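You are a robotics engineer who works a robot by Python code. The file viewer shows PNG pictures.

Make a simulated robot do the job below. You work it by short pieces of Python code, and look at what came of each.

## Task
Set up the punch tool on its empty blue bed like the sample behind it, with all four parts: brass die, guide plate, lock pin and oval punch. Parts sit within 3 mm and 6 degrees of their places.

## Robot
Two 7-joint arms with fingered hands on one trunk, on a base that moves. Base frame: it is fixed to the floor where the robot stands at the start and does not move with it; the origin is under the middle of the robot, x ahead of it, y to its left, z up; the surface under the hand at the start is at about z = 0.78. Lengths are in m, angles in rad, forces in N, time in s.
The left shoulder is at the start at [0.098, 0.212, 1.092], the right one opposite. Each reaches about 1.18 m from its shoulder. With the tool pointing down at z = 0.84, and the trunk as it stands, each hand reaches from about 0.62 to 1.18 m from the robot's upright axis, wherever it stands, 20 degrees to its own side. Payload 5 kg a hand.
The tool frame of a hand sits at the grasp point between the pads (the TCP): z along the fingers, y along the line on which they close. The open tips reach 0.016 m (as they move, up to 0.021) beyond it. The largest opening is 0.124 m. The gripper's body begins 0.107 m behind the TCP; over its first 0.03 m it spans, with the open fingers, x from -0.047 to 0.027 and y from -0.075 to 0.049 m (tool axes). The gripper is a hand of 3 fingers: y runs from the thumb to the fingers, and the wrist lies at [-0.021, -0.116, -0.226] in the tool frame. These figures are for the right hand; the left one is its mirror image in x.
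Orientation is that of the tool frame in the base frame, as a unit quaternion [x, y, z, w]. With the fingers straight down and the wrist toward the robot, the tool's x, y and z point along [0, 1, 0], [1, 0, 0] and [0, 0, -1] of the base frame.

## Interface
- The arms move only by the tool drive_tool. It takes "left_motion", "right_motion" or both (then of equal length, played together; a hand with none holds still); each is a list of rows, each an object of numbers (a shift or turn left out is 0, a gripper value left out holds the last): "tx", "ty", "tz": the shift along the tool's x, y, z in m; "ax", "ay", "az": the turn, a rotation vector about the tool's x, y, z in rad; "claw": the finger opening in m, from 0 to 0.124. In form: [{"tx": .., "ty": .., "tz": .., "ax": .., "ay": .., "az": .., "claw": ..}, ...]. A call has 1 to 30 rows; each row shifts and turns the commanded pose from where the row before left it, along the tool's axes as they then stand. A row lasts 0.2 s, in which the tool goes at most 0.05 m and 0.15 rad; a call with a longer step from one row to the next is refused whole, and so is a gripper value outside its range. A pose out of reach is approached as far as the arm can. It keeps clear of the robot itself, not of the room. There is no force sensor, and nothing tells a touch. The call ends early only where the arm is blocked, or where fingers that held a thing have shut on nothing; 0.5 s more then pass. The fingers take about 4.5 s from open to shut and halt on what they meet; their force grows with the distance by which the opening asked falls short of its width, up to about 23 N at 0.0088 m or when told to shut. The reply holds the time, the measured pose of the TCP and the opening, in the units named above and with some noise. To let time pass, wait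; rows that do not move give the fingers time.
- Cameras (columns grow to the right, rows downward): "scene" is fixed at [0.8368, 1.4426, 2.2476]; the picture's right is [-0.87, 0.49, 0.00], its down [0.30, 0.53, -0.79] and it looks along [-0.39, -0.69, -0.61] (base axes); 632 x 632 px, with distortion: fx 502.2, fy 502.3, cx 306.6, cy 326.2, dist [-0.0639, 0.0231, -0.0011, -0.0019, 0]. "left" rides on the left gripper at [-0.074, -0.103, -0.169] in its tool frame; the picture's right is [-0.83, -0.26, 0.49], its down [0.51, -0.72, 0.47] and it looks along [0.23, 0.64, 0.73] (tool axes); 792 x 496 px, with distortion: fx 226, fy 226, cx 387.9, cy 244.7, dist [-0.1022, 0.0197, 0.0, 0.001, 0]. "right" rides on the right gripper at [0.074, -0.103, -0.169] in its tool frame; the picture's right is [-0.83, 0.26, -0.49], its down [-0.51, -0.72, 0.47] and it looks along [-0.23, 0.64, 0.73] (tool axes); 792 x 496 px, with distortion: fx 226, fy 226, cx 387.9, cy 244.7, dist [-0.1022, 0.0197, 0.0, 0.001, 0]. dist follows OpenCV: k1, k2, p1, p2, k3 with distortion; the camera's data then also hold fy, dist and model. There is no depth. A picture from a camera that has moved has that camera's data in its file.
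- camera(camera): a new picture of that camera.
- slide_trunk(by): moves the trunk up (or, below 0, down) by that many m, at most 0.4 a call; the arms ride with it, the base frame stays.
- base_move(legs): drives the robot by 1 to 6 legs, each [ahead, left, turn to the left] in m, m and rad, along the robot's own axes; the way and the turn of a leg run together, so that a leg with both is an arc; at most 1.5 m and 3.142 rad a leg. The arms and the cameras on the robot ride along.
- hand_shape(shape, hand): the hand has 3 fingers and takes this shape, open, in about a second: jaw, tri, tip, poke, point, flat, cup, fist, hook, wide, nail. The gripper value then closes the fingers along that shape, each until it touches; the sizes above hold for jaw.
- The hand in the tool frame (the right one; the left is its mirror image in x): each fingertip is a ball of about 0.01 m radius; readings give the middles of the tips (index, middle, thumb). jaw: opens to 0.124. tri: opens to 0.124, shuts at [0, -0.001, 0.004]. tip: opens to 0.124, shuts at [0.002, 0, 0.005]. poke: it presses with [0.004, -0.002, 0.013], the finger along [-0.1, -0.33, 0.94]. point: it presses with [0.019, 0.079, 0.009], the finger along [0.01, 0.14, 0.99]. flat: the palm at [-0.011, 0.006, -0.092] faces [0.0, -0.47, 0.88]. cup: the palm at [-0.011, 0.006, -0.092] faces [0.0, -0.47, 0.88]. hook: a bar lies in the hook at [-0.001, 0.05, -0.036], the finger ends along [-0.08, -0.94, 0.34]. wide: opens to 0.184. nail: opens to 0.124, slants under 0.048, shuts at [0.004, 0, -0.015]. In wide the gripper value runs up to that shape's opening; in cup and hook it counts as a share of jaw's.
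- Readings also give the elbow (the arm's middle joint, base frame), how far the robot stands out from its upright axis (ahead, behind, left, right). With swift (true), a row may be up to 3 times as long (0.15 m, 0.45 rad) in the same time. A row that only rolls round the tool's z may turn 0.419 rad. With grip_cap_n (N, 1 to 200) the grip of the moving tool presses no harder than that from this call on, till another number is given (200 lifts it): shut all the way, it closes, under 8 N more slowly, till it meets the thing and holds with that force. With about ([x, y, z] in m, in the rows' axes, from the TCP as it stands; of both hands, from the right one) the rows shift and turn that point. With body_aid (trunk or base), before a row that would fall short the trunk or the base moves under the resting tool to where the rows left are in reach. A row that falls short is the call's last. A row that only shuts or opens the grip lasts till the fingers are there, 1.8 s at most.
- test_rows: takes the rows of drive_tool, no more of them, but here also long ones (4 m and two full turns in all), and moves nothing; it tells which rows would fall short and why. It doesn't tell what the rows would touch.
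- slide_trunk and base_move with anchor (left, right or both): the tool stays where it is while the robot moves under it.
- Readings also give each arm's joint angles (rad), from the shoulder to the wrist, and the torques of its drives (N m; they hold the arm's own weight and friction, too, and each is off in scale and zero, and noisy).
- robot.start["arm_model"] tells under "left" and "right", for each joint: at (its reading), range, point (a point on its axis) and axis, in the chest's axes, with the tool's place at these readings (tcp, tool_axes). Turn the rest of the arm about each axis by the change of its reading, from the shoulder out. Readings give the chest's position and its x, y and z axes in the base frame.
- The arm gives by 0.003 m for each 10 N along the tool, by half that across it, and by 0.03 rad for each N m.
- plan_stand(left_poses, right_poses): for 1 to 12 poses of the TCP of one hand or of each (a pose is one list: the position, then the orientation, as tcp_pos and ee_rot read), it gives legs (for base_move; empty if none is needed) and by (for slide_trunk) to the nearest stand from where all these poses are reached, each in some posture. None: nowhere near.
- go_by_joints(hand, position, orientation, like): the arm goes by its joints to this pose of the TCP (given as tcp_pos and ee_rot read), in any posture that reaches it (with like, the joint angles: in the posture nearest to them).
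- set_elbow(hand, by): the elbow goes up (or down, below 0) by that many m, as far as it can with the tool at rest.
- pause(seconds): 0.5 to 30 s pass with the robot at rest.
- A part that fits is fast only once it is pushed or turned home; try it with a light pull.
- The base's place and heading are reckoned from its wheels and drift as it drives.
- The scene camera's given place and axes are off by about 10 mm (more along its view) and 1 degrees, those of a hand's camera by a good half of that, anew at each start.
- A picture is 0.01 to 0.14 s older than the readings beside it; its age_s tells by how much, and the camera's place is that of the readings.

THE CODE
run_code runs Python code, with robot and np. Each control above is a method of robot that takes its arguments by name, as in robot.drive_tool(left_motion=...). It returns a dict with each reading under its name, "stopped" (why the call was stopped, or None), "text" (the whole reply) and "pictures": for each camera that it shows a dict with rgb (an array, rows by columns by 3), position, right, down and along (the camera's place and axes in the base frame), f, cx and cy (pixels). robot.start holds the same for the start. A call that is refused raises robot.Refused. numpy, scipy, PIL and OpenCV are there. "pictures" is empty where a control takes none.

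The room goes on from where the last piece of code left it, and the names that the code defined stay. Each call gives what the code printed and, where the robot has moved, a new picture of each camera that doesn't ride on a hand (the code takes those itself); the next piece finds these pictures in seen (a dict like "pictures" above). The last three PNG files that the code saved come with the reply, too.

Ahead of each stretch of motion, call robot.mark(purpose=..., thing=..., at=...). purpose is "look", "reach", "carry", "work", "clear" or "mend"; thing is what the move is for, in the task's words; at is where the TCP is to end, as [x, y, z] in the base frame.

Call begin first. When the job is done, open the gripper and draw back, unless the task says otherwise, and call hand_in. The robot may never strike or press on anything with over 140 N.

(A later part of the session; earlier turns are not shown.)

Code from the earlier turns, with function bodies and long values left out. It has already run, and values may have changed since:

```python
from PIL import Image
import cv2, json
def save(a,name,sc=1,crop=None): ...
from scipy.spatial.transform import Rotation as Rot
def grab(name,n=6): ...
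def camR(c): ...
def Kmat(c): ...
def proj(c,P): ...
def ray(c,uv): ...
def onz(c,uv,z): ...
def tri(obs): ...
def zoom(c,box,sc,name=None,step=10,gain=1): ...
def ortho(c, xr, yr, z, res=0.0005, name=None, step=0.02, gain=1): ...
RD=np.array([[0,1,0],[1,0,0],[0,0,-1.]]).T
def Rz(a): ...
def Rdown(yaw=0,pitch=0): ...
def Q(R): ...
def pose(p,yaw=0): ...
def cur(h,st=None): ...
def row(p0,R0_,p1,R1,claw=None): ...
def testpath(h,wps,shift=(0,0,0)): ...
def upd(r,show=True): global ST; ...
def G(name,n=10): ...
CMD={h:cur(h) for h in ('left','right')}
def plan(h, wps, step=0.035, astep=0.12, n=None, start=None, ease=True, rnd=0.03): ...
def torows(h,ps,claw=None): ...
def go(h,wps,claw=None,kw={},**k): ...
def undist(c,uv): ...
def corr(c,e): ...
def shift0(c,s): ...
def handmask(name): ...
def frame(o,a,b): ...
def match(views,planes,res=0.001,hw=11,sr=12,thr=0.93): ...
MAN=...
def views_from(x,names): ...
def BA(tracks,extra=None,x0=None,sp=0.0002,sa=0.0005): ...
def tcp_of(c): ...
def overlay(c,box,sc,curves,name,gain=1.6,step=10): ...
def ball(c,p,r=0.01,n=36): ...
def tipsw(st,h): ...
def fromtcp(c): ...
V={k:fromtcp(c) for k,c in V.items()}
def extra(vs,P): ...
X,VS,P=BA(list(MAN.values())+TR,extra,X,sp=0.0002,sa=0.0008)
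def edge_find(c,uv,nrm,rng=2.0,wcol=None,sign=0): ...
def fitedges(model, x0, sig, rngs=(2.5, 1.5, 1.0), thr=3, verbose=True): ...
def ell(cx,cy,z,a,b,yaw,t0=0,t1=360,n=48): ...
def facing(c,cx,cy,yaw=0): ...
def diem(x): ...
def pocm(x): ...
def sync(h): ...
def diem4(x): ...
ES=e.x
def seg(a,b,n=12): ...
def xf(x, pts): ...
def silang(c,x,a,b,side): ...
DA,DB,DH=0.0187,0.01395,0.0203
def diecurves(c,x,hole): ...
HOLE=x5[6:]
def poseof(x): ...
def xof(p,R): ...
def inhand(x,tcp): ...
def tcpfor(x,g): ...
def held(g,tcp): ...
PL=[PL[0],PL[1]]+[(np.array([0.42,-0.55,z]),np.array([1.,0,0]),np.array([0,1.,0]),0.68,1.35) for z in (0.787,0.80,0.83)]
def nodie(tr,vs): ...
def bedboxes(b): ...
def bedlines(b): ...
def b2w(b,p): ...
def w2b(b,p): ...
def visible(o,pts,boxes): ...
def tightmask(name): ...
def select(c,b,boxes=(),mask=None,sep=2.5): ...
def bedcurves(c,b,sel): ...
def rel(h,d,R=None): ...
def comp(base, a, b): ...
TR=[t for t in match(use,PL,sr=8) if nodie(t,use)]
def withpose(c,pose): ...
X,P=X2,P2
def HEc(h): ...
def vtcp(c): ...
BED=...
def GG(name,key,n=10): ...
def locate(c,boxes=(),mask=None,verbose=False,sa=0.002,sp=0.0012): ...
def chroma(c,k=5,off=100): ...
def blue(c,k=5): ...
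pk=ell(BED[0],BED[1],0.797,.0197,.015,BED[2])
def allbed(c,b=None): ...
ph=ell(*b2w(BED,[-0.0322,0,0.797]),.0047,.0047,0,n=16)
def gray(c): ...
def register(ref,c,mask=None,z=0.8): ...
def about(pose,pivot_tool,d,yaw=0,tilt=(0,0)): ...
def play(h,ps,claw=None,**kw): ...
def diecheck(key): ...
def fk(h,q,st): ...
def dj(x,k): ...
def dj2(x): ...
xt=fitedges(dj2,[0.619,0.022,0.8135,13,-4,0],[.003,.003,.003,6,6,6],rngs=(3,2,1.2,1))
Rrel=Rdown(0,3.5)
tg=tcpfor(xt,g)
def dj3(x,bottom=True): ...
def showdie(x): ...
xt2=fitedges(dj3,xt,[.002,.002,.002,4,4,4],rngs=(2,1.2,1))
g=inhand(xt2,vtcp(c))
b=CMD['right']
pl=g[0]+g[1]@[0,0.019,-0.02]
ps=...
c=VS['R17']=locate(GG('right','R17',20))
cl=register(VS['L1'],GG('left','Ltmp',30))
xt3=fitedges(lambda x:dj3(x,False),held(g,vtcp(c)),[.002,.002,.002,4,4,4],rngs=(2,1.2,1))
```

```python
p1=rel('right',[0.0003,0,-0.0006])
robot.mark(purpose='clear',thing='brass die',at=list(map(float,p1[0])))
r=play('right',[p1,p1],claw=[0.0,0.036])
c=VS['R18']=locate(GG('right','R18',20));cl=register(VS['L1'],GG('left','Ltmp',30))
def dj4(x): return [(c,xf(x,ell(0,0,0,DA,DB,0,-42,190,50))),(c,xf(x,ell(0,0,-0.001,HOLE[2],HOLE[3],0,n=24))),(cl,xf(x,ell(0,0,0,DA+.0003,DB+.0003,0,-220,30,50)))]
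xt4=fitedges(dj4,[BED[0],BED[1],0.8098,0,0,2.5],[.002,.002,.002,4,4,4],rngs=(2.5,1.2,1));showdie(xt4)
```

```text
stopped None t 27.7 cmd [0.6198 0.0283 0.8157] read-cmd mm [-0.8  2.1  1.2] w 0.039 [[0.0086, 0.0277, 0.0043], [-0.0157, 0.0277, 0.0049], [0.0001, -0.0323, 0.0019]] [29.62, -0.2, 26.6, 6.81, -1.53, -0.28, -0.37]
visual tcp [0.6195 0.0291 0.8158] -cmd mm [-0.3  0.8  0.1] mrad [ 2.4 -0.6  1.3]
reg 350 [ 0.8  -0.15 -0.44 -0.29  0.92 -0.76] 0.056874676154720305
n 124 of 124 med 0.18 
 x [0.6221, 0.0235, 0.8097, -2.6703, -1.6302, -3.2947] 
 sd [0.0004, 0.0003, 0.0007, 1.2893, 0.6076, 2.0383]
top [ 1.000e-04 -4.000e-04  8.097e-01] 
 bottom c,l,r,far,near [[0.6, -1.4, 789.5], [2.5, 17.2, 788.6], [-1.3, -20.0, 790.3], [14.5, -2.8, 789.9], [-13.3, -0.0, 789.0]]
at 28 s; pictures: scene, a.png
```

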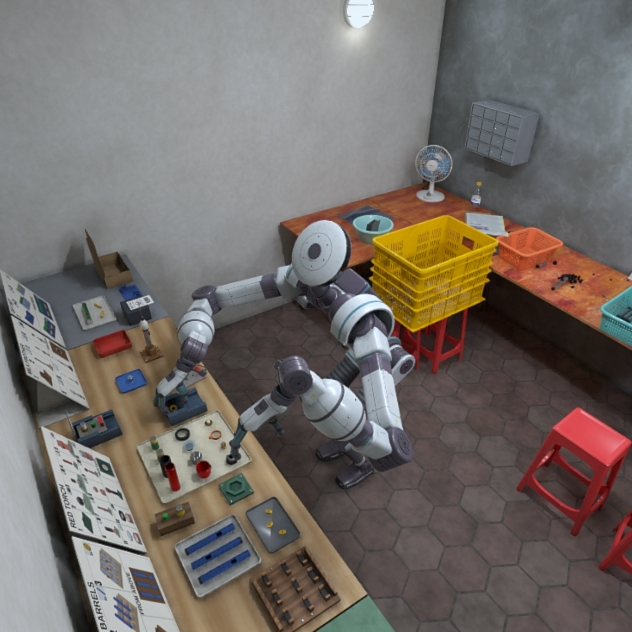

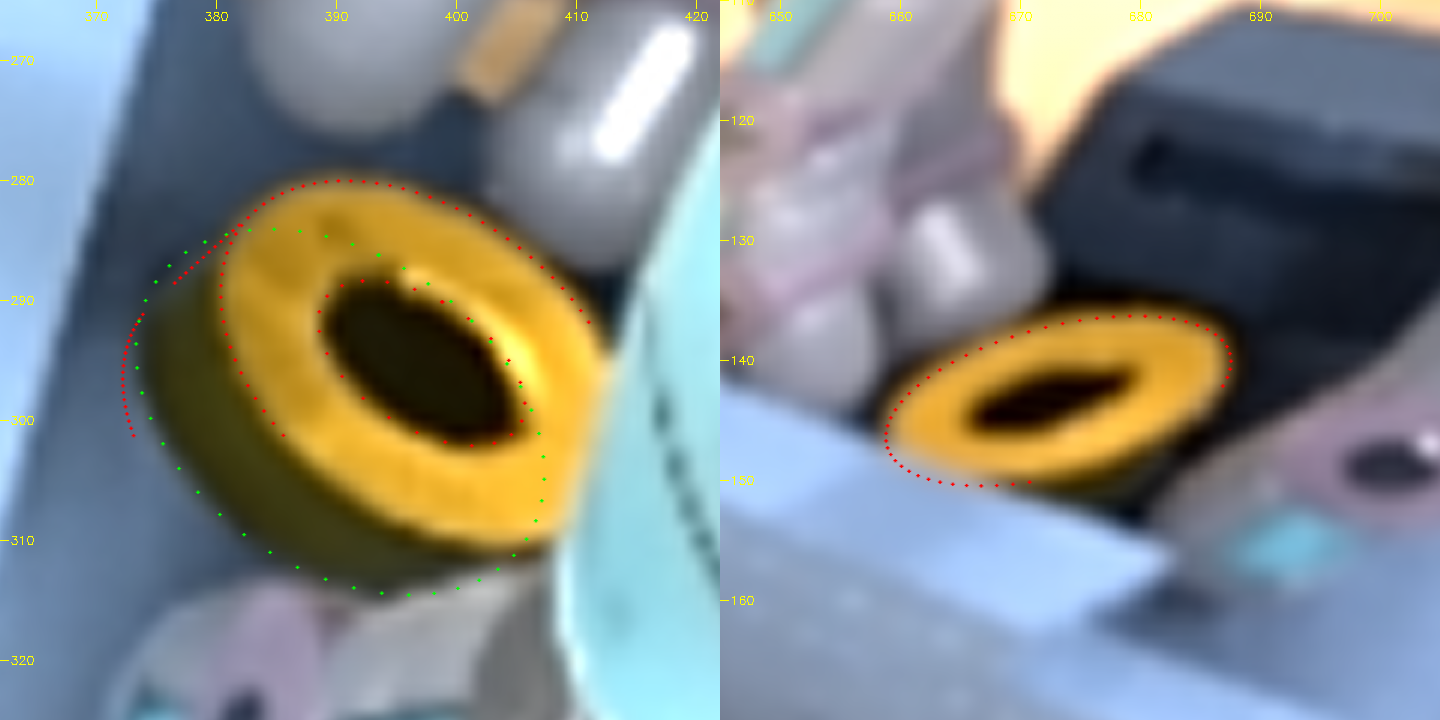

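```python
c1=VS['R1']
cs=[onz(c1,uv,0.785) for uv in[(306.3,346.3),(349.8,355.6),(340.6,410.8),(291.2,405.2)]];print(np.round(cs,4))
hs=[onz(c1,uv,0.805) for uv in[(309,396.3),(333,399.3),(331.7,407.5),(307.3,404.5)]];print(np.round(hs,4),np.mean(hs,0))
robot.mark(purpose='reach',thing='guide plate',at=[0.457,-0.152,0.805])
r=go('right',[(CMD['right'][0]+[0,0,0.045],CMD['right'][1]),((0.595,-0.025,0.875),Rdown(3,2))],claw=0.036,step=0.03,rnd=0.02)
c=VS['R19']=locate(GG('right','R19',20));cl=register(VS['L1'],GG('left','Ltmp',30))
save(c['rgb'],'r.png',2)
def dj5(x): return [(c,xf(x,ell(0,0,0,x[6],x[7],0,0,360,60))),(VS['R18'],xf(x,ell(0,0,0,x[6],x[7],0,-42,225,50))),(cl,xf(x,ell(0,0,0,x[6]+.0003,x[7]+.0003,0,-220,30,50)))]
xt5=fitedges(dj5,[BED[0],BED[1],0.8098,0,0,0,DA,DB],[.002,.002,.002,.01,.01,8,.001,.001],rngs=(2.5,1.2,1));print(w2b(BED,xt5[:3]))
for i in range(3): fitedges(lambda x:dj5(x)[i:i+1],xt5,[.002,.002,.0001,.01,.01,8,.001,.001],rngs=(1.2,1))
Image.fromarray(np.hstack([ortho(cc,(0.595,0.65),(-0.003,0.052),0.8098,0.0001,None,0.01,2) for cc in(VS['R18'],c,cl)])).save('a.png')
```

```text
[[ 0.5348 -0.0894  0.785 ]
 [ 0.5509 -0.1761  0.785 ]
 [ 0.4566 -0.1938  0.785 ]
 [ 0.4398 -0.1073  0.785 ]]
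[[ 0.4609 -0.1252  0.805 ]
 [ 0.469  -0.1666  0.805 ]
 [ 0.4568 -0.1692  0.805 ]
 [ 0.449  -0.1277  0.805 ]] [ 0.45893401 -0.14716165  0.805     ]
stopped: None t 29.1
left [0.488  0.5555 1.0919] rot [ 0.    0.   -0.16] w 0.1236 elbow [0.1171, 0.7016, 0.9787]
right [ 0.5951 -0.0241  0.8764] rot [0.   1.78 3.32] w 0.0342 elbow [0.2848, -0.4282, 0.9941]
5 rows; err mm [0.1 0.9 1.4] deg [ 0.06 -0.21  0.32] tips [[0.0086, 0.0277, 0.0043], [-0.0157, 0.0277, 0.0049], [-0.0002, -0.0298, 0.0042]]
visual tcp [ 0.5956 -0.0233  0.8754] -cmd mm [0.6 1.7 0.4] mrad [-0.7  0.4  4. ]
reg 358 [ 1.1   0.1  -0.93 -0.43  1.02 -0.87] 0.06174377207254622
n 155 of 160 med 0.19 
 x [0.6223, 0.0235, 0.8098, 0.0, -0.0001, 1.5269, 0.019, 0.0141] 
 sd [0.0002, 0.0001, 0.0003, 0.01, 0.01, 0.7241, 0.0001, 0.0001]
[ 2.74630132e-04 -4.07506030e-04  8.09755494e-01]
n 60 of 60 med 0.1 
 x [0.6225, 0.0236, 0.8098, 0.0, -0.0001, 0.1155, 0.0191, 0.0142] 
 sd [0.0001, 0.0001, 0.0001, 0.01, 0.01, 1.0272, 0.0001, 0.0001]
n 50 of 50 med 0.08 
 x [0.6221, 0.0234, 0.8098, 0.0, -0.0001, 1.0619, 0.0191, 0.0142] 
 sd [0.0001, 0.0002, 0.0001, 0.01, 0.01, 0.9864, 0.0002, 0.0001]
n 48 of 50 med 0.11 
 x [0.623, 0.0232, 0.8098, 0.0, -0.0001, 5.2301, 0.0192, 0.0137] 
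 sd [0.0002, 0.0004, 0.0001, 0.01, 0.01, 1.8085, 0.0005, 0.0002]
at 29 s; pictures: scene, r.png, a.png
```

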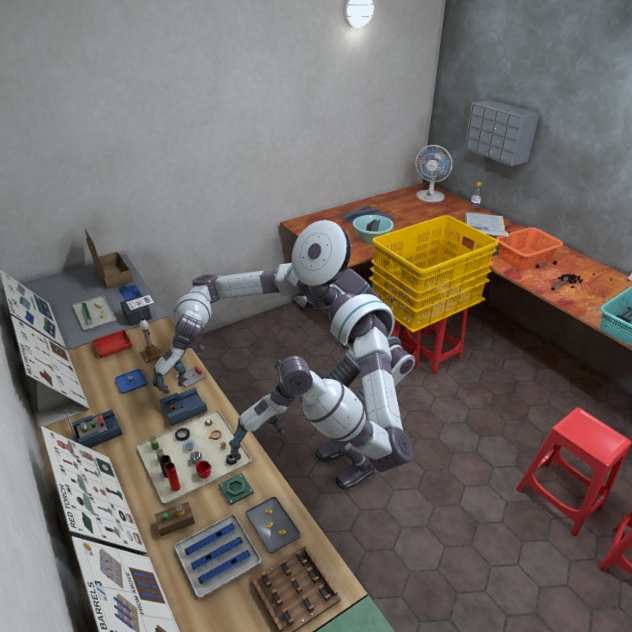

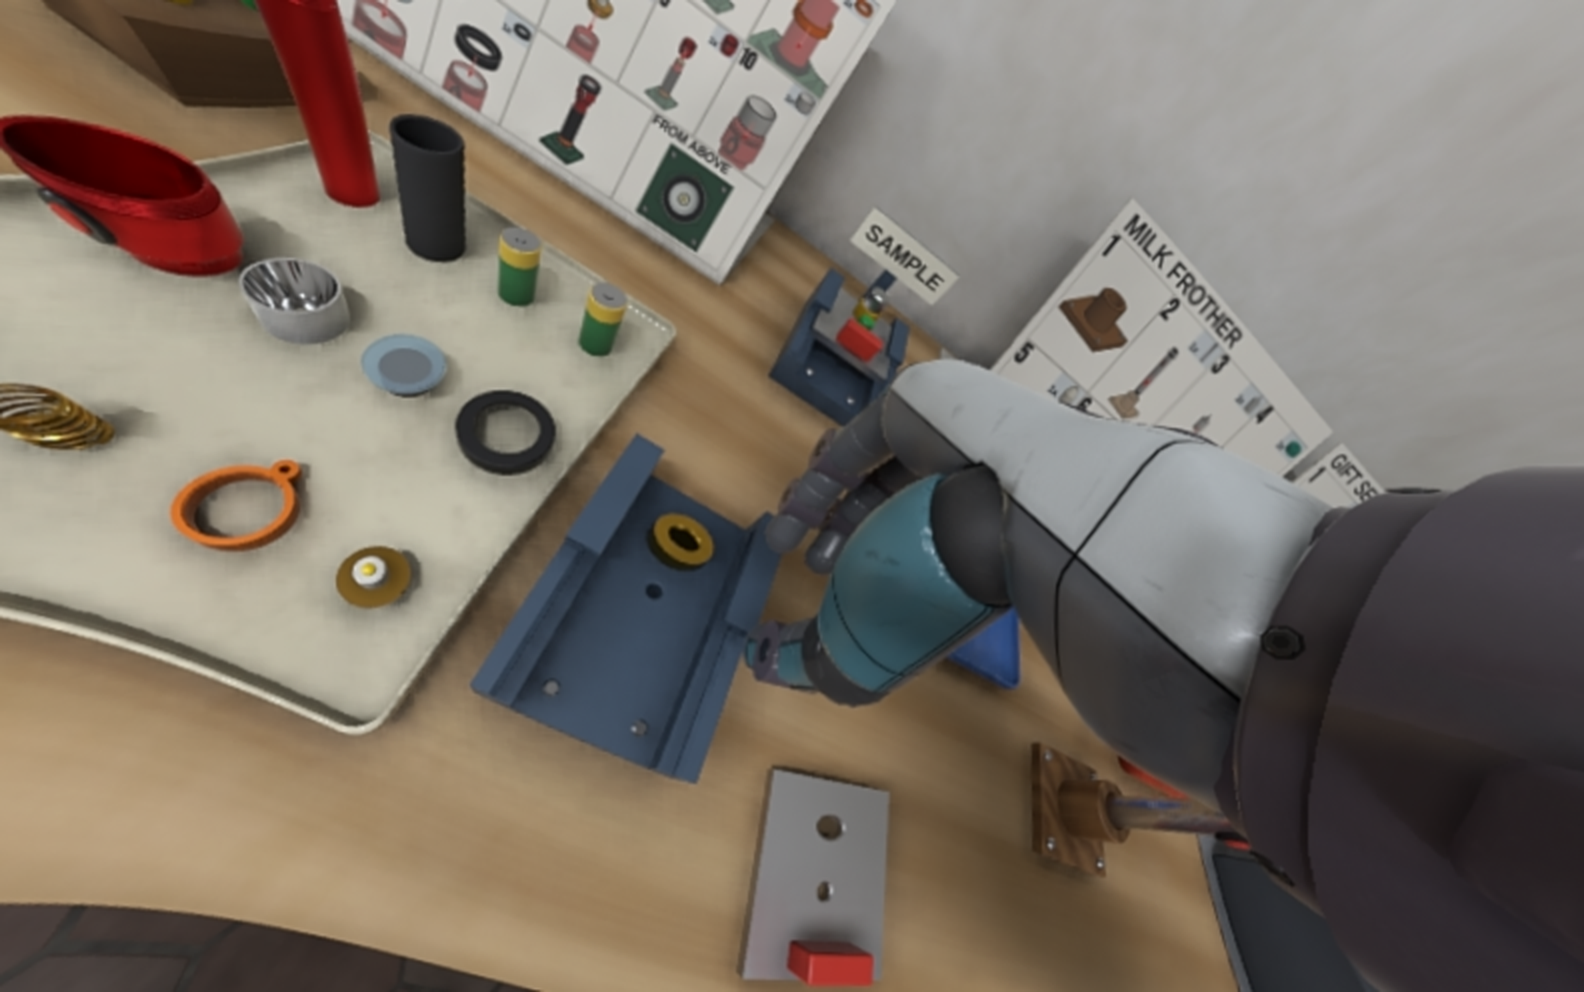

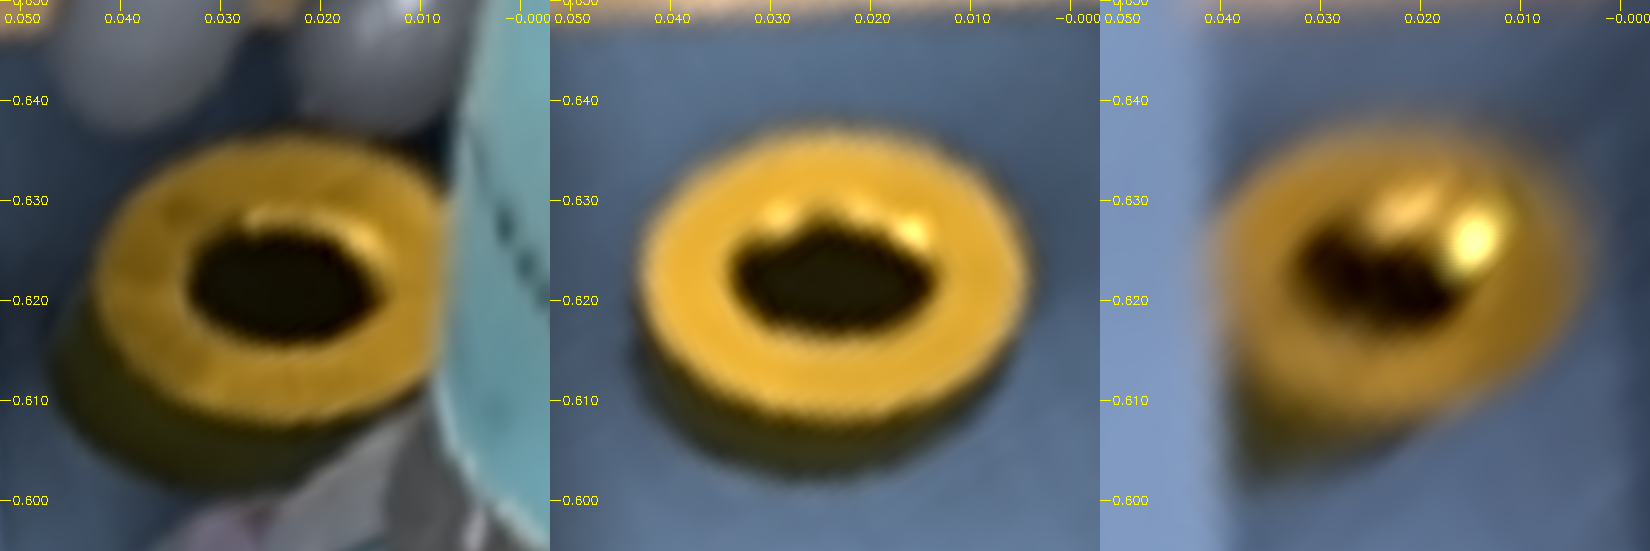

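```python
r=go('right',[((0.47,-0.135,0.865),Rdown(10,-3)),((0.458,-0.144,0.842),Rdown(10.5,-4))],claw=0.032,step=0.035)
c=GG('right','R20',20)
save(c['rgb'],'r.png',2)
zoom(c,(310,215,450,350),8,'a.png',gain=1.5)
zoom(VS['R19'],(350,370,470,496),8,'b.png',gain=1.5);
```

```text
stopped: None t 31.0
left [0.4884 0.5555 1.0917] rot [ 0.    0.   -0.16] w 0.1236 elbow [0.1171, 0.7016, 0.9787]
right [ 0.4572 -0.143   0.8428] rot [ 0.32 -4.06 10.47] w 0.0325 elbow [0.1133, -0.5711, 1.0058]
7 rows; err mm [-0.8  1.   0.8] deg [-0.03 -0.07 -0.02] tips [[0.0093, 0.0247, 0.0043], [-0.015, 0.0256, 0.0055], [0.0008, -0.0265, 0.0027]]
at 31 s; pictures: scene, r.png, a.png, b.png
```

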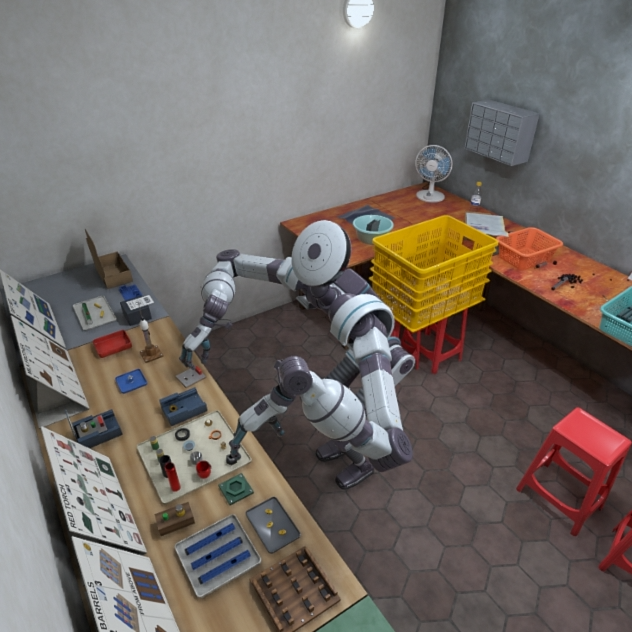

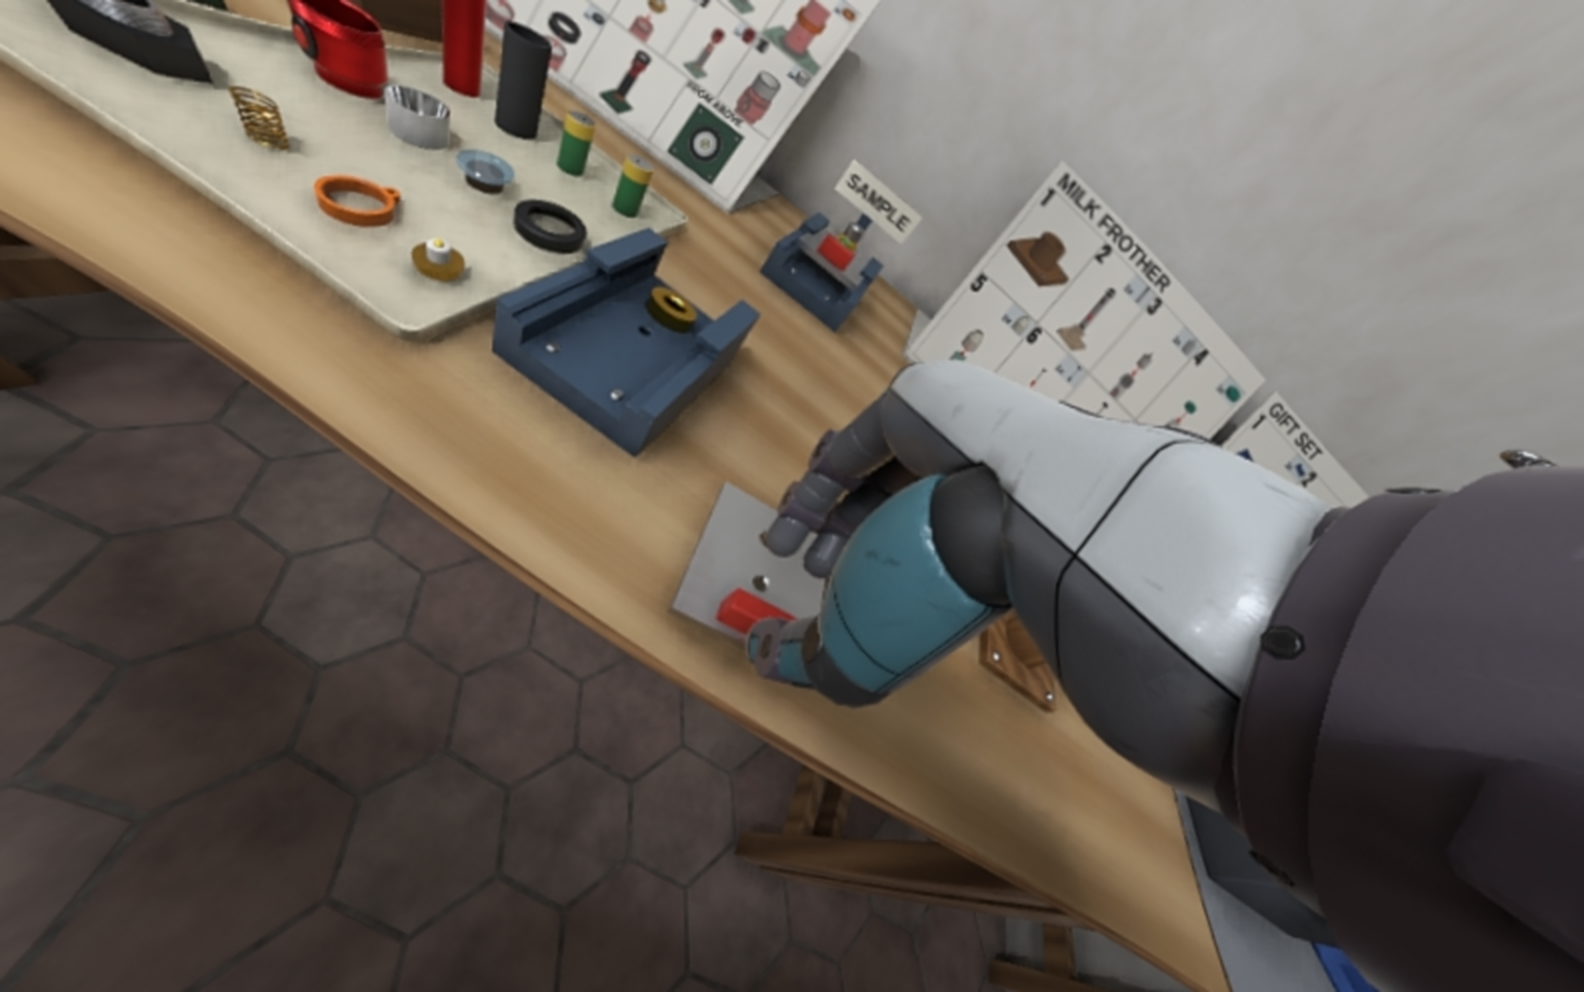

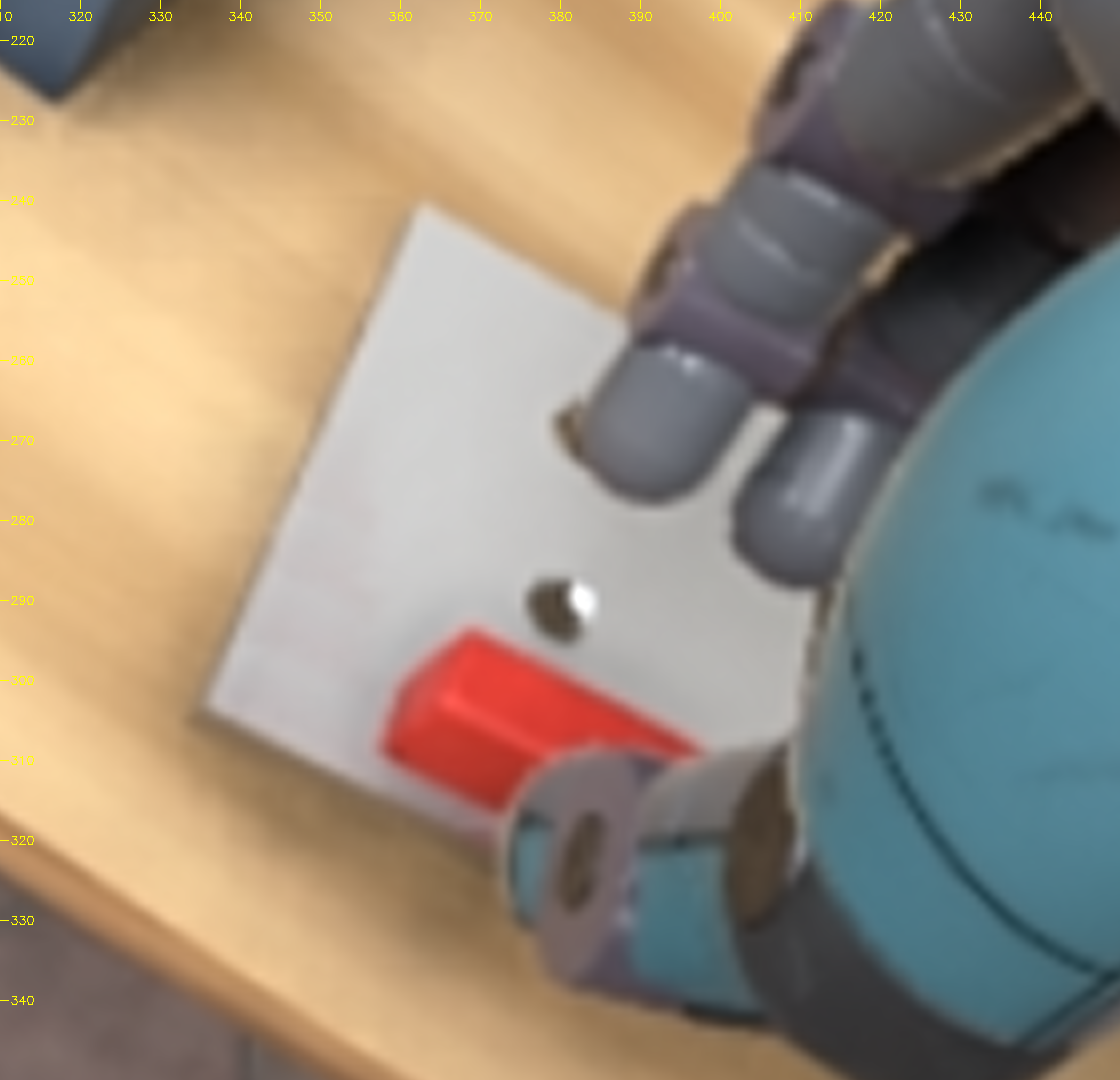

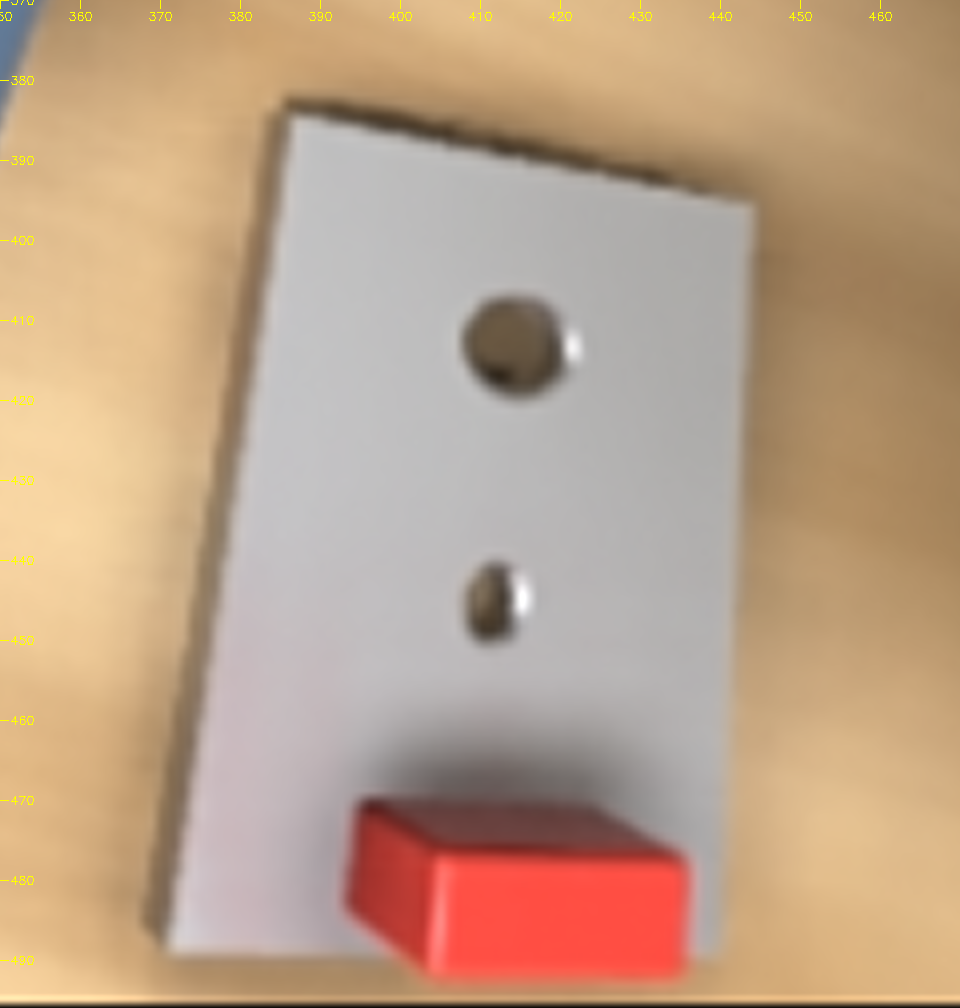

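```python
for k in('Ltmp','L10','R10','R11','R12','R13','R14','R15','R17'):V.pop(k,None)
def recal(filt=nodie):
    global X,P,TR,BED,pk,ph
    use={k:VS[k] for k in V if k!='S1'}
    TR=[t for t in match(use,PL,sr=8) if filt(t,use)];print(len(TR))
    X,VS2,P=BA(list(MAN.values())+TR,extra,X[:15],sp=0.0006,sa=0.002);VS.update(VS2)
recal()
def refitbed(ks):
    global BED,pk,ph
    SEL={k:select(VS[k],BED) for k in ks}
    for k in ks:SEL[k][11][:]=False;SEL[k][23][:]=False
    BED=fitedges(lambda b:sum([bedcurves(VS[k],b,SEL[k]) for k in ks],[]),BED,[.002,.002,1,.001,.001,.001,.00001,.002,.002,.003,.003,.003,.003,.003,.001],rngs=(2.5,2,1.2,1))
    pk=ell(BED[0],BED[1],BED[10],.0197,.015,BED[2]);ph=ell(*b2w(BED,[-0.0322,0,BED[10]]),.0047,.0047,0,n=16)
refitbed(['R0','R1','R2','R3','R4','R5','R7','R8','R9','R16','R18','R19','R20','L1'])
# plate: frame at the oval hole's centre on the top face. dims: w, xfar, xnear, t, hw, hx0, hx1, hh
def plboxes(d): return np.array([((d[2],-d[0],-d[3]),(d[1],d[0],0)),((d[5],-d[4],0),(d[6],d[4],d[7]))])
def boxlines(lo,hi,ds=0.003):
    L=[];B=[lo,hi]
    for a in range(3):
        o=[i for i in range(3) if i!=a]
        for i in(0,1):
            for j in(0,1):
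                p=np.zeros((2,3));p[:,a]=lo[a],hi[a];p[:,o[0]]=B[i][o[0]];p[:,o[1]]=B[j][o[1]];L.append(p)
    return L
NPL=[26]*8+[3]*4+[5]*4+[14]*4+[8]*4
def pllines(d): return [p[0]+np.linspace(.08 if n>10 else .2,.92 if n>10 else .8,n)[:,None]*(p[1]-p[0]) for p,n in zip(sum([boxlines(*b) for b in plboxes(d)],[]),NPL)]
def plsel(c,x,d,mask=None,sep=1.8,bed=True):
    p,R=poseof(x);o=R.T@(c['position']-p);B=plboxes(d);m=tightmask(c['name']) if mask is None else mask;Ls=pllines(d);out=[];U=[]
    for l in Ls:
        w=xf(x,l);uv=proj(c,w);ok=visible(o,l,B)&(cv2.remap(m,uv[None,:,0].astype(np.float32),uv[None,:,1].astype(np.float32),cv2.INTER_NEAREST)[0]>0)
        if bed:ok&=visible(w2b(BED,c['position']),w2b(BED,w),bedboxes(BED))
        out.append(ok);dl=np.linspace(l[0],l[-1],150);U.append(proj(c,xf(x,dl[visible(o,dl,B)])))
    for i,l in enumerate(Ls):
        oth=np.vstack([u for j,u in enumerate(U) if j!=i]);out[i]&=np.linalg.norm(proj(c,xf(x,l))[:,None]-oth[None],axis=2).min(1)>sep
    return out
def plcurves(c,x,d,sel): return [(c,xf(x,l[s])) for l,s in zip(pllines(d),sel) if s.sum()>=3]
h1=tri([(VS['R19'],(414.8,413.2)),(VS['R1'],(325.9,364.8)),(VS['R0'],(232.8,472.7)),(VS['R2'],(375,459))]);print(h1)
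x0=np.r_[h1[0][:2],BED[9]+0.006,0,0,10.8];d0=np.array([0.044,0.0245,-0.0715,0.006,0.021,-0.067,-0.055,0.02])
ks=['R0','R1','R2','R8','R19','R20'];PS={k:plsel(VS[k],x0,d0) for k in ks}
v=fitedges(lambda v:sum([plcurves(VS[k],v[:6],v[6:],PS[k]) for k in ks],[]),np.r_[x0,d0],[.002,.002,.002,.01,.01,2,.002,.00001,.002,.002,.002,.002,.002,.003],rngs=(2.5,2,1.2,1))
XPL,DPL=v[:6],v[6:];print('hole in plate',poseof(XPL)[1].T@(h1[0]-XPL[:3]))
Image.fromarray(np.hstack([overlay(VS[k],bx,6,[m[1] for m in plcurves(VS[k],XPL,DPL,PS[k])],None,1.5) for k,bx in(('R20',(320,220,440,346)),('R19',(350,370,470,496)))])).save('a.png')
Image.fromarray(np.hstack([ortho(VS[k],(0.47,0.535),(-0.16,-0.115),XPL[2],0.0001,None,0.01,1.3) for k in('R0','R2','R8','R19')])).save('b.png')
overlay(VS['R20'],(240,105,390,235),8,allbed(VS['R20']),'c.png',2.2);
```

```text
296
right deg [-0.48  0.1   0.09] [0.1  0.09 0.11] mm [-2.4 -3.1 -2. ] [0.6 0.7 1.6]
left deg [-1.08  0.21 -0.39] [0.14 0.15 0.15] mm [-0.6 -0.8 -4.3] [1.7 1.8 2.1]
stand0 [-0.00387398  0.00236342  0.00103207]
L0 22 med 0.21 [-0.34  1.    0.51 -0.17  0.18 -0.4 ]
R0 108 med 0.12 [-0.5   2.19 -0.16  0.04 -0.04  0.39]
L1 31 med 0.29 [-0.84 -0.77 -0.94  0.15 -0.2   0.3 ]
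R1 173 med 0.14 [-0.58  0.6  -1.68 -0.08 -0.43  0.8 ]
R2 183 med 0.11 [-1.35 -0.24  0.33  0.13 -0.25 -0.14]
R3 99 med 0.07 [-0.79 -3.99 -1.11  0.82  0.14 -0.59]
R4 90 med 0.11 [-1.32  0.83  2.1   0.12 -1.09 -0.03]
R5 91 med 0.08 [-2.38  2.    3.34  0.05  0.25  0.56]
R7 94 med 0.08 [-3.1   1.7   3.2  -0.4  -0.55  0.08]
R8 203 med 0.08 [ 2.18 -0.38 -0.27 -0.21  1.3   0.45]
R9 178 med 0.07 [ 0.7  -2.27 -0.5   0.91  0.5  -0.71]
R16 206 med 0.08 [ 4.59  0.16 -2.25 -0.17  0.69  0.58]
R18 181 med 0.1 [-1.53 -1.79  1.3   0.06 -0.39 -0.08]
R19 192 med 0.1 [ 3.61  1.83 -1.34 -1.03 -0.09 -1.09]
R20 96 med 0.05 [-0.05 -0.54 -2.87 -0.27 -0.11 -0.26]
n 2589 of 2821 med 0.19 
 x [0.6214, 0.0237, 2.7109, 0.0549, 0.0464, 0.0358, 0.035, -0.04, -0.1151, 0.7793, 0.7983, 0.8126, 0.8192, 0.8286, 0.0361] 
 sd [0.0, 0.0, 0.0131, 0.0, 0.0, 0.0, 0.0, 0.0, 0.0, 0.0002, 0.0001, 0.0001, 0.0, 0.0, 0.0]
(array([ 0.51854438, -0.13711292,  0.78761481]), [array([0.2, 0.2]), array([-0.1, -0.1]), array([ 0.2, -0.1]), array([-0.1,  0. ])])
n 424 of 485 med 0.11 
 x [0.5191, -0.1371, 0.7873, -0.0012, 0.0004, 10.9169, 0.0436, 0.0245, -0.0716, 0.0079, 0.0187, -0.067, -0.0551, 0.0223] 
 sd [0.0001, 0.0001, 0.0001, 0.01, 0.01, 0.0703, 0.0, 0.0, 0.0001, 0.0001, 0.0001, 0.0001, 0.0001, 0.0003]
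hole in plate [-5.24549008e-04  6.33061417e-05  3.50734056e-04]
at 31 s; pictures: a.png, b.png, c.png
```

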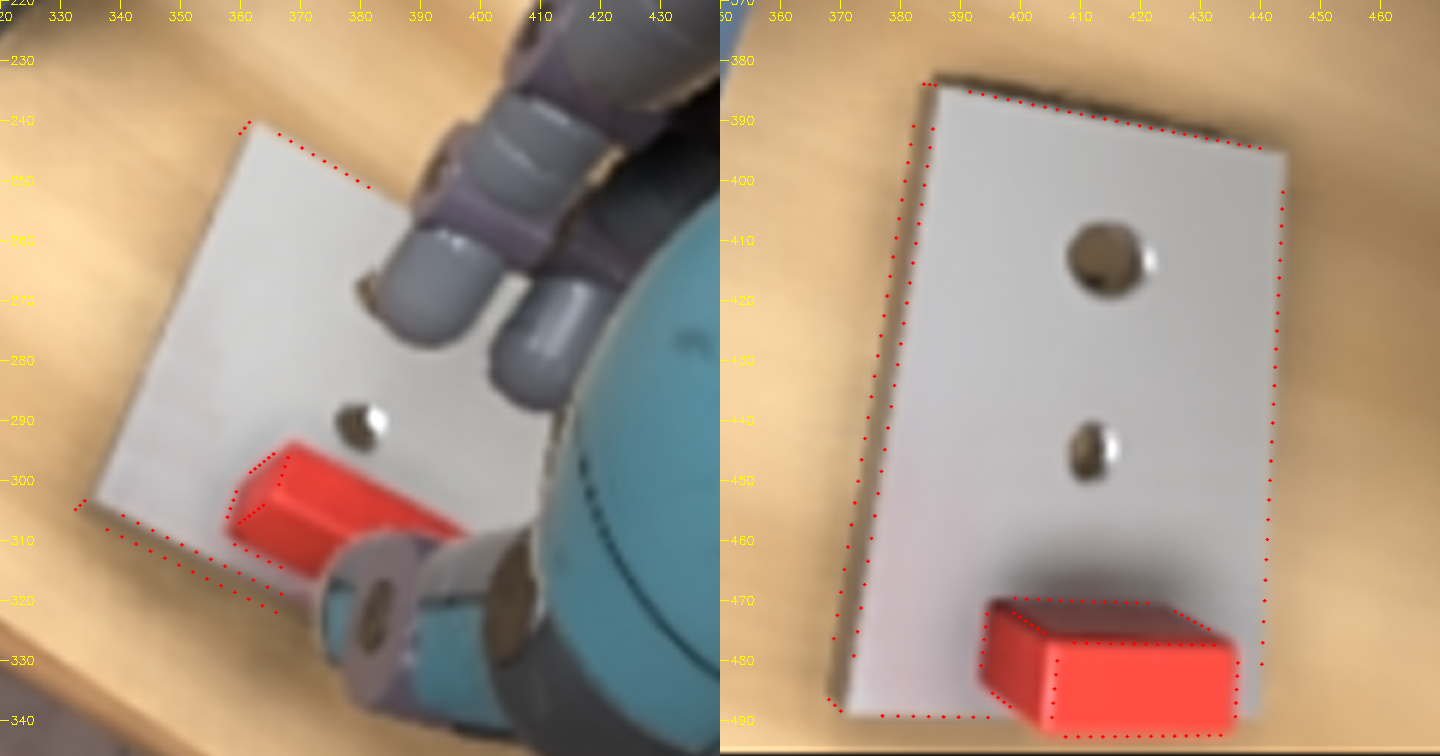

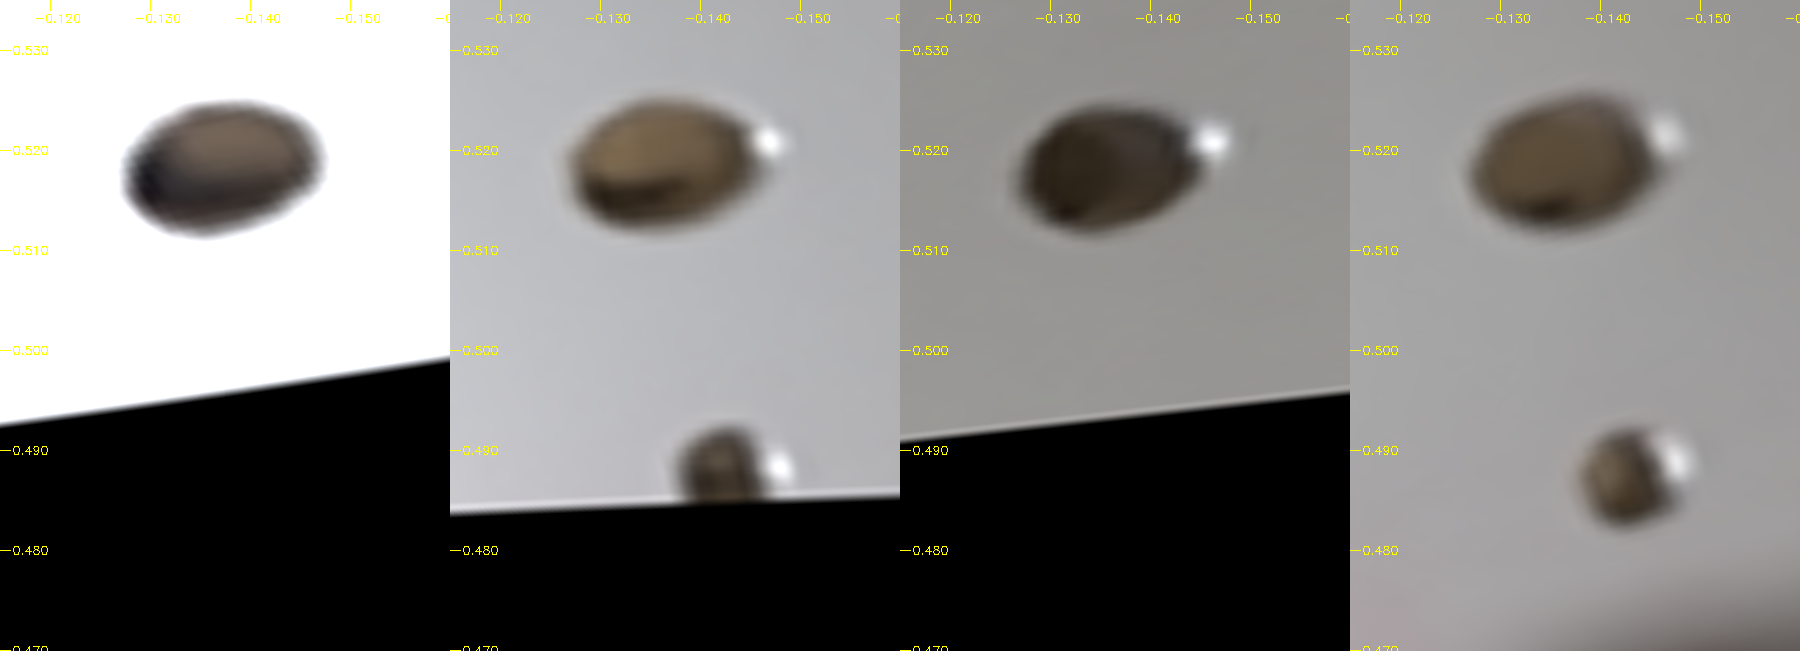

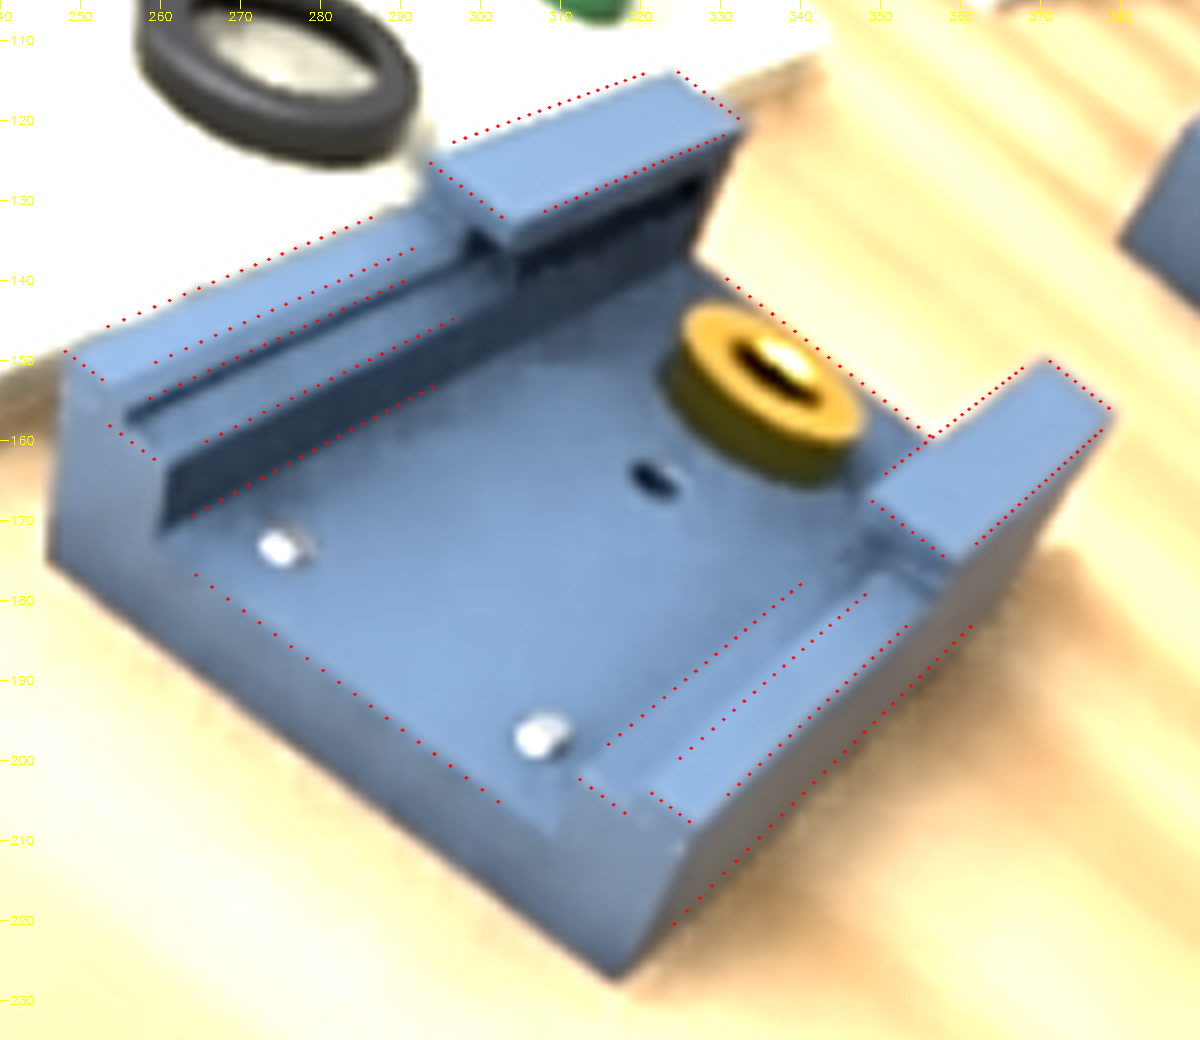

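```python
hc=xf(XPL,[[(DPL[5]+DPL[6])/2,0,0]])[0];Ry=Rdown(XPL[5]);pg=hc+Ry@[0.002,-0.0008,0]+[0,0,0.0212];print(hc,pg,vtcp(VS['R20'])[0]-CMD['right'][0])
robot.mark(purpose='reach',thing='guide plate',at=list(map(float,pg)))
r=play('right',plan('right',[(pg,Rdown(XPL[5],-5))],step=0.015),claw=0.026)
c=VS['R21']=locate(GG('right','R21',15))
def plmask():
    m=np.ones((496,792),np.uint8);cv2.fillPoly(m,[np.array([(792,225),(660,240),(590,205),(470,172),(400,205),(376,265),(378,285),(400,293),(405,297),(378,296),(370,312),(372,340),(440,355),(500,320),(610,415),(670,496),(792,496)],np.int32)],0);return m
def plfit(c,x0,sig=[.002,.002,.002,3,3,3],cl=None,lmask=None,name='a.png',box=(315,205,445,335),rngs=(3,2,1.2,1)):
    s=plsel(c,x0,DPL,plmask(),sep=1.0);sl=plsel(cl,x0,DPL,lmask,sep=1.5) if cl is not None else None
    mod=lambda x:plcurves(c,x,DPL,s)+(plcurves(cl,x,DPL,sl) if cl is not None else [])
    x=fitedges(mod,x0,sig,rngs=rngs)
    overlay(c,box,8,[m[1] for m in plcurves(c,x,DPL,s)],name,1.5);return x
xq=plfit(c,XPL,[.002,.002,.0002,.01,.01,3])
```

```text
[ 0.45913478 -0.14863604  0.78726469] [ 0.45797049 -0.14682374  0.80846469] [-0.00021417  0.0002994   0.00011219]
stopped None t 32.2 cmd [ 0.458  -0.1468  0.8085] read-cmd mm [ 1.1 -0.2  2.4] w 0.027 [[0.0091, 0.0214, 0.0051], [-0.0152, 0.0215, 0.0043], [-0.0001, -0.0222, 0.0036]] [19.34, 9.33, 25.86, 5.71, -1.82, -1.1, -0.25]
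visual tcp [ 0.4581 -0.1469  0.8085] -cmd mm [ 0.1 -0.1  0. ] mrad [3.  5.6 2. ]
n 79 of 107 med 0.26 
 x [0.5179, -0.1373, 0.7871, -0.0014, 0.0003, 10.0136] 
 sd [0.0002, 0.0001, 0.0002, 0.01, 0.01, 0.1402]
at 32 s; pictures: scene, a.png
```

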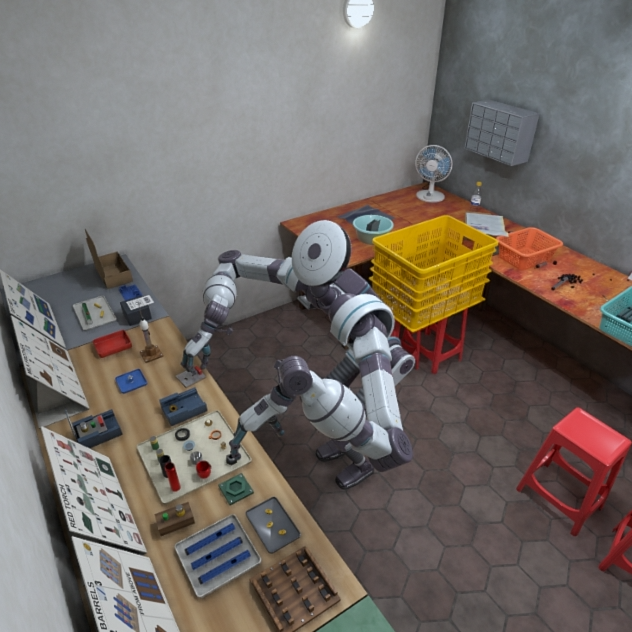

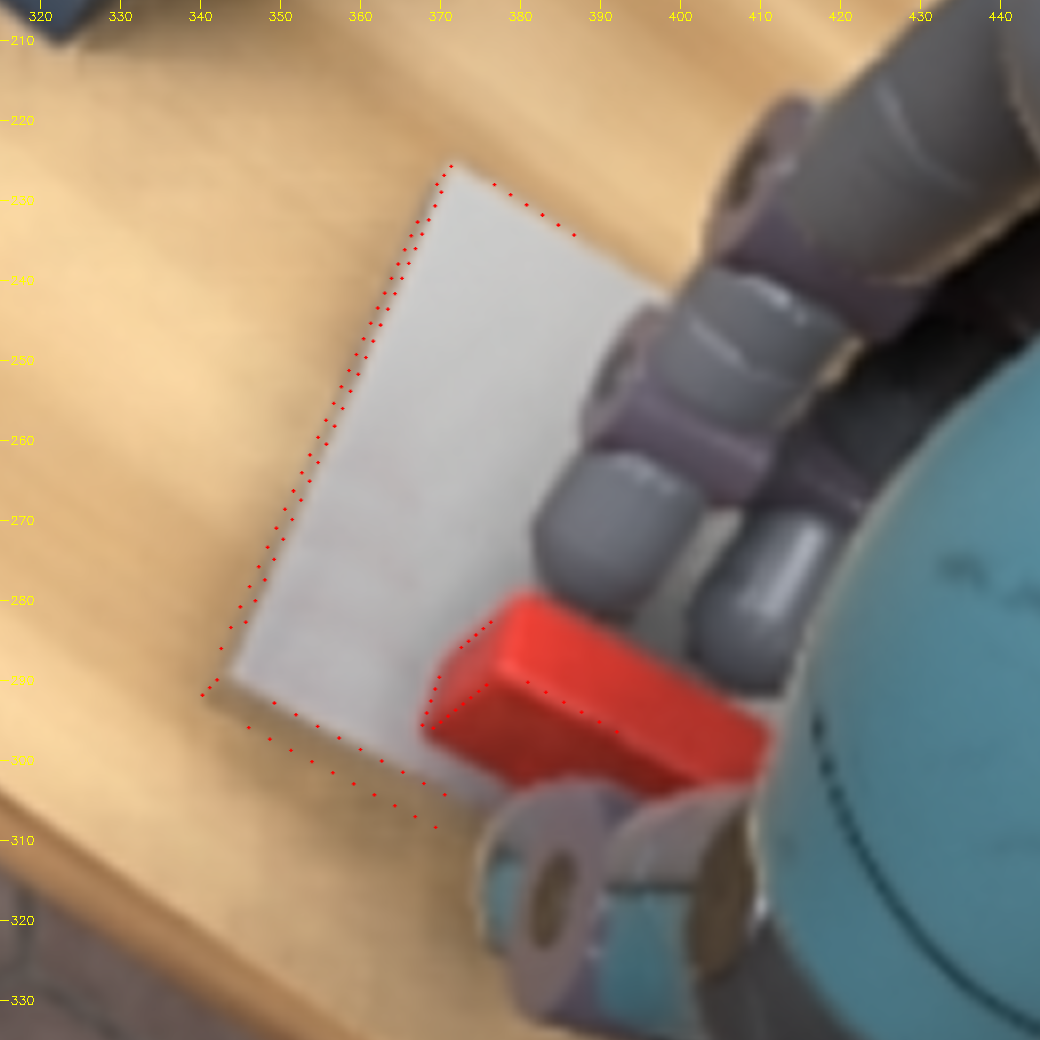

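```python
r=play('right',[CMD['right']],claw=0.0,grip_cap_n=200)
VS['R22']=locate(GG('right','R22',15))
robot.mark(purpose='carry',thing='guide plate',at=[0.49,0.02,0.842])
r=play('right',plan('right',[rel('right',[0,0,0.022])],step=0.008))
c=VS['R23']=locate(GG('right','R23',15))
Image.fromarray(np.hstack([zoom(VS[k],(325,210,425,335),7.5,gain=1.5) for k in('R22','R23')])).save('a.png')
Sx=corr(G('scene',20),ES);zoom(Sx,(165,340,225,400),14,'b.png',gain=1.4);
```

```text
stopped None t 33.4 cmd [ 0.458  -0.1468  0.8085] read-cmd mm [-0.5 -0.3  1.5] w 0.01 [[0.0082, 0.013, 0.0041], [-0.0159, 0.013, 0.0044], [0.0002, -0.0148, 0.003]] [19.68, 8.96, 26.5, 5.83, -1.99, -1.18, -0.22]
visual tcp [ 0.4582 -0.1469  0.8078] -cmd mm [ 0.2 -0.1 -0.7] mrad [2.6 6.2 1.7]
stopped None t 34.7 cmd [ 0.458  -0.1468  0.8305] read-cmd mm [0.  1.  0.5] w 0.0082 [[0.0082, 0.013, 0.0041], [-0.0159, 0.013, 0.0044], [0.0002, -0.0148, 0.003]] [20.68, 8.14, 27.95, 4.69, -1.93, -1.35, -0.32]
visual tcp [ 0.4577 -0.1471  0.8312] -cmd mm [-0.3 -0.3  0.7] mrad [3.6 0.  2.5]
at 35 s; pictures: scene, a.png, b.png
```

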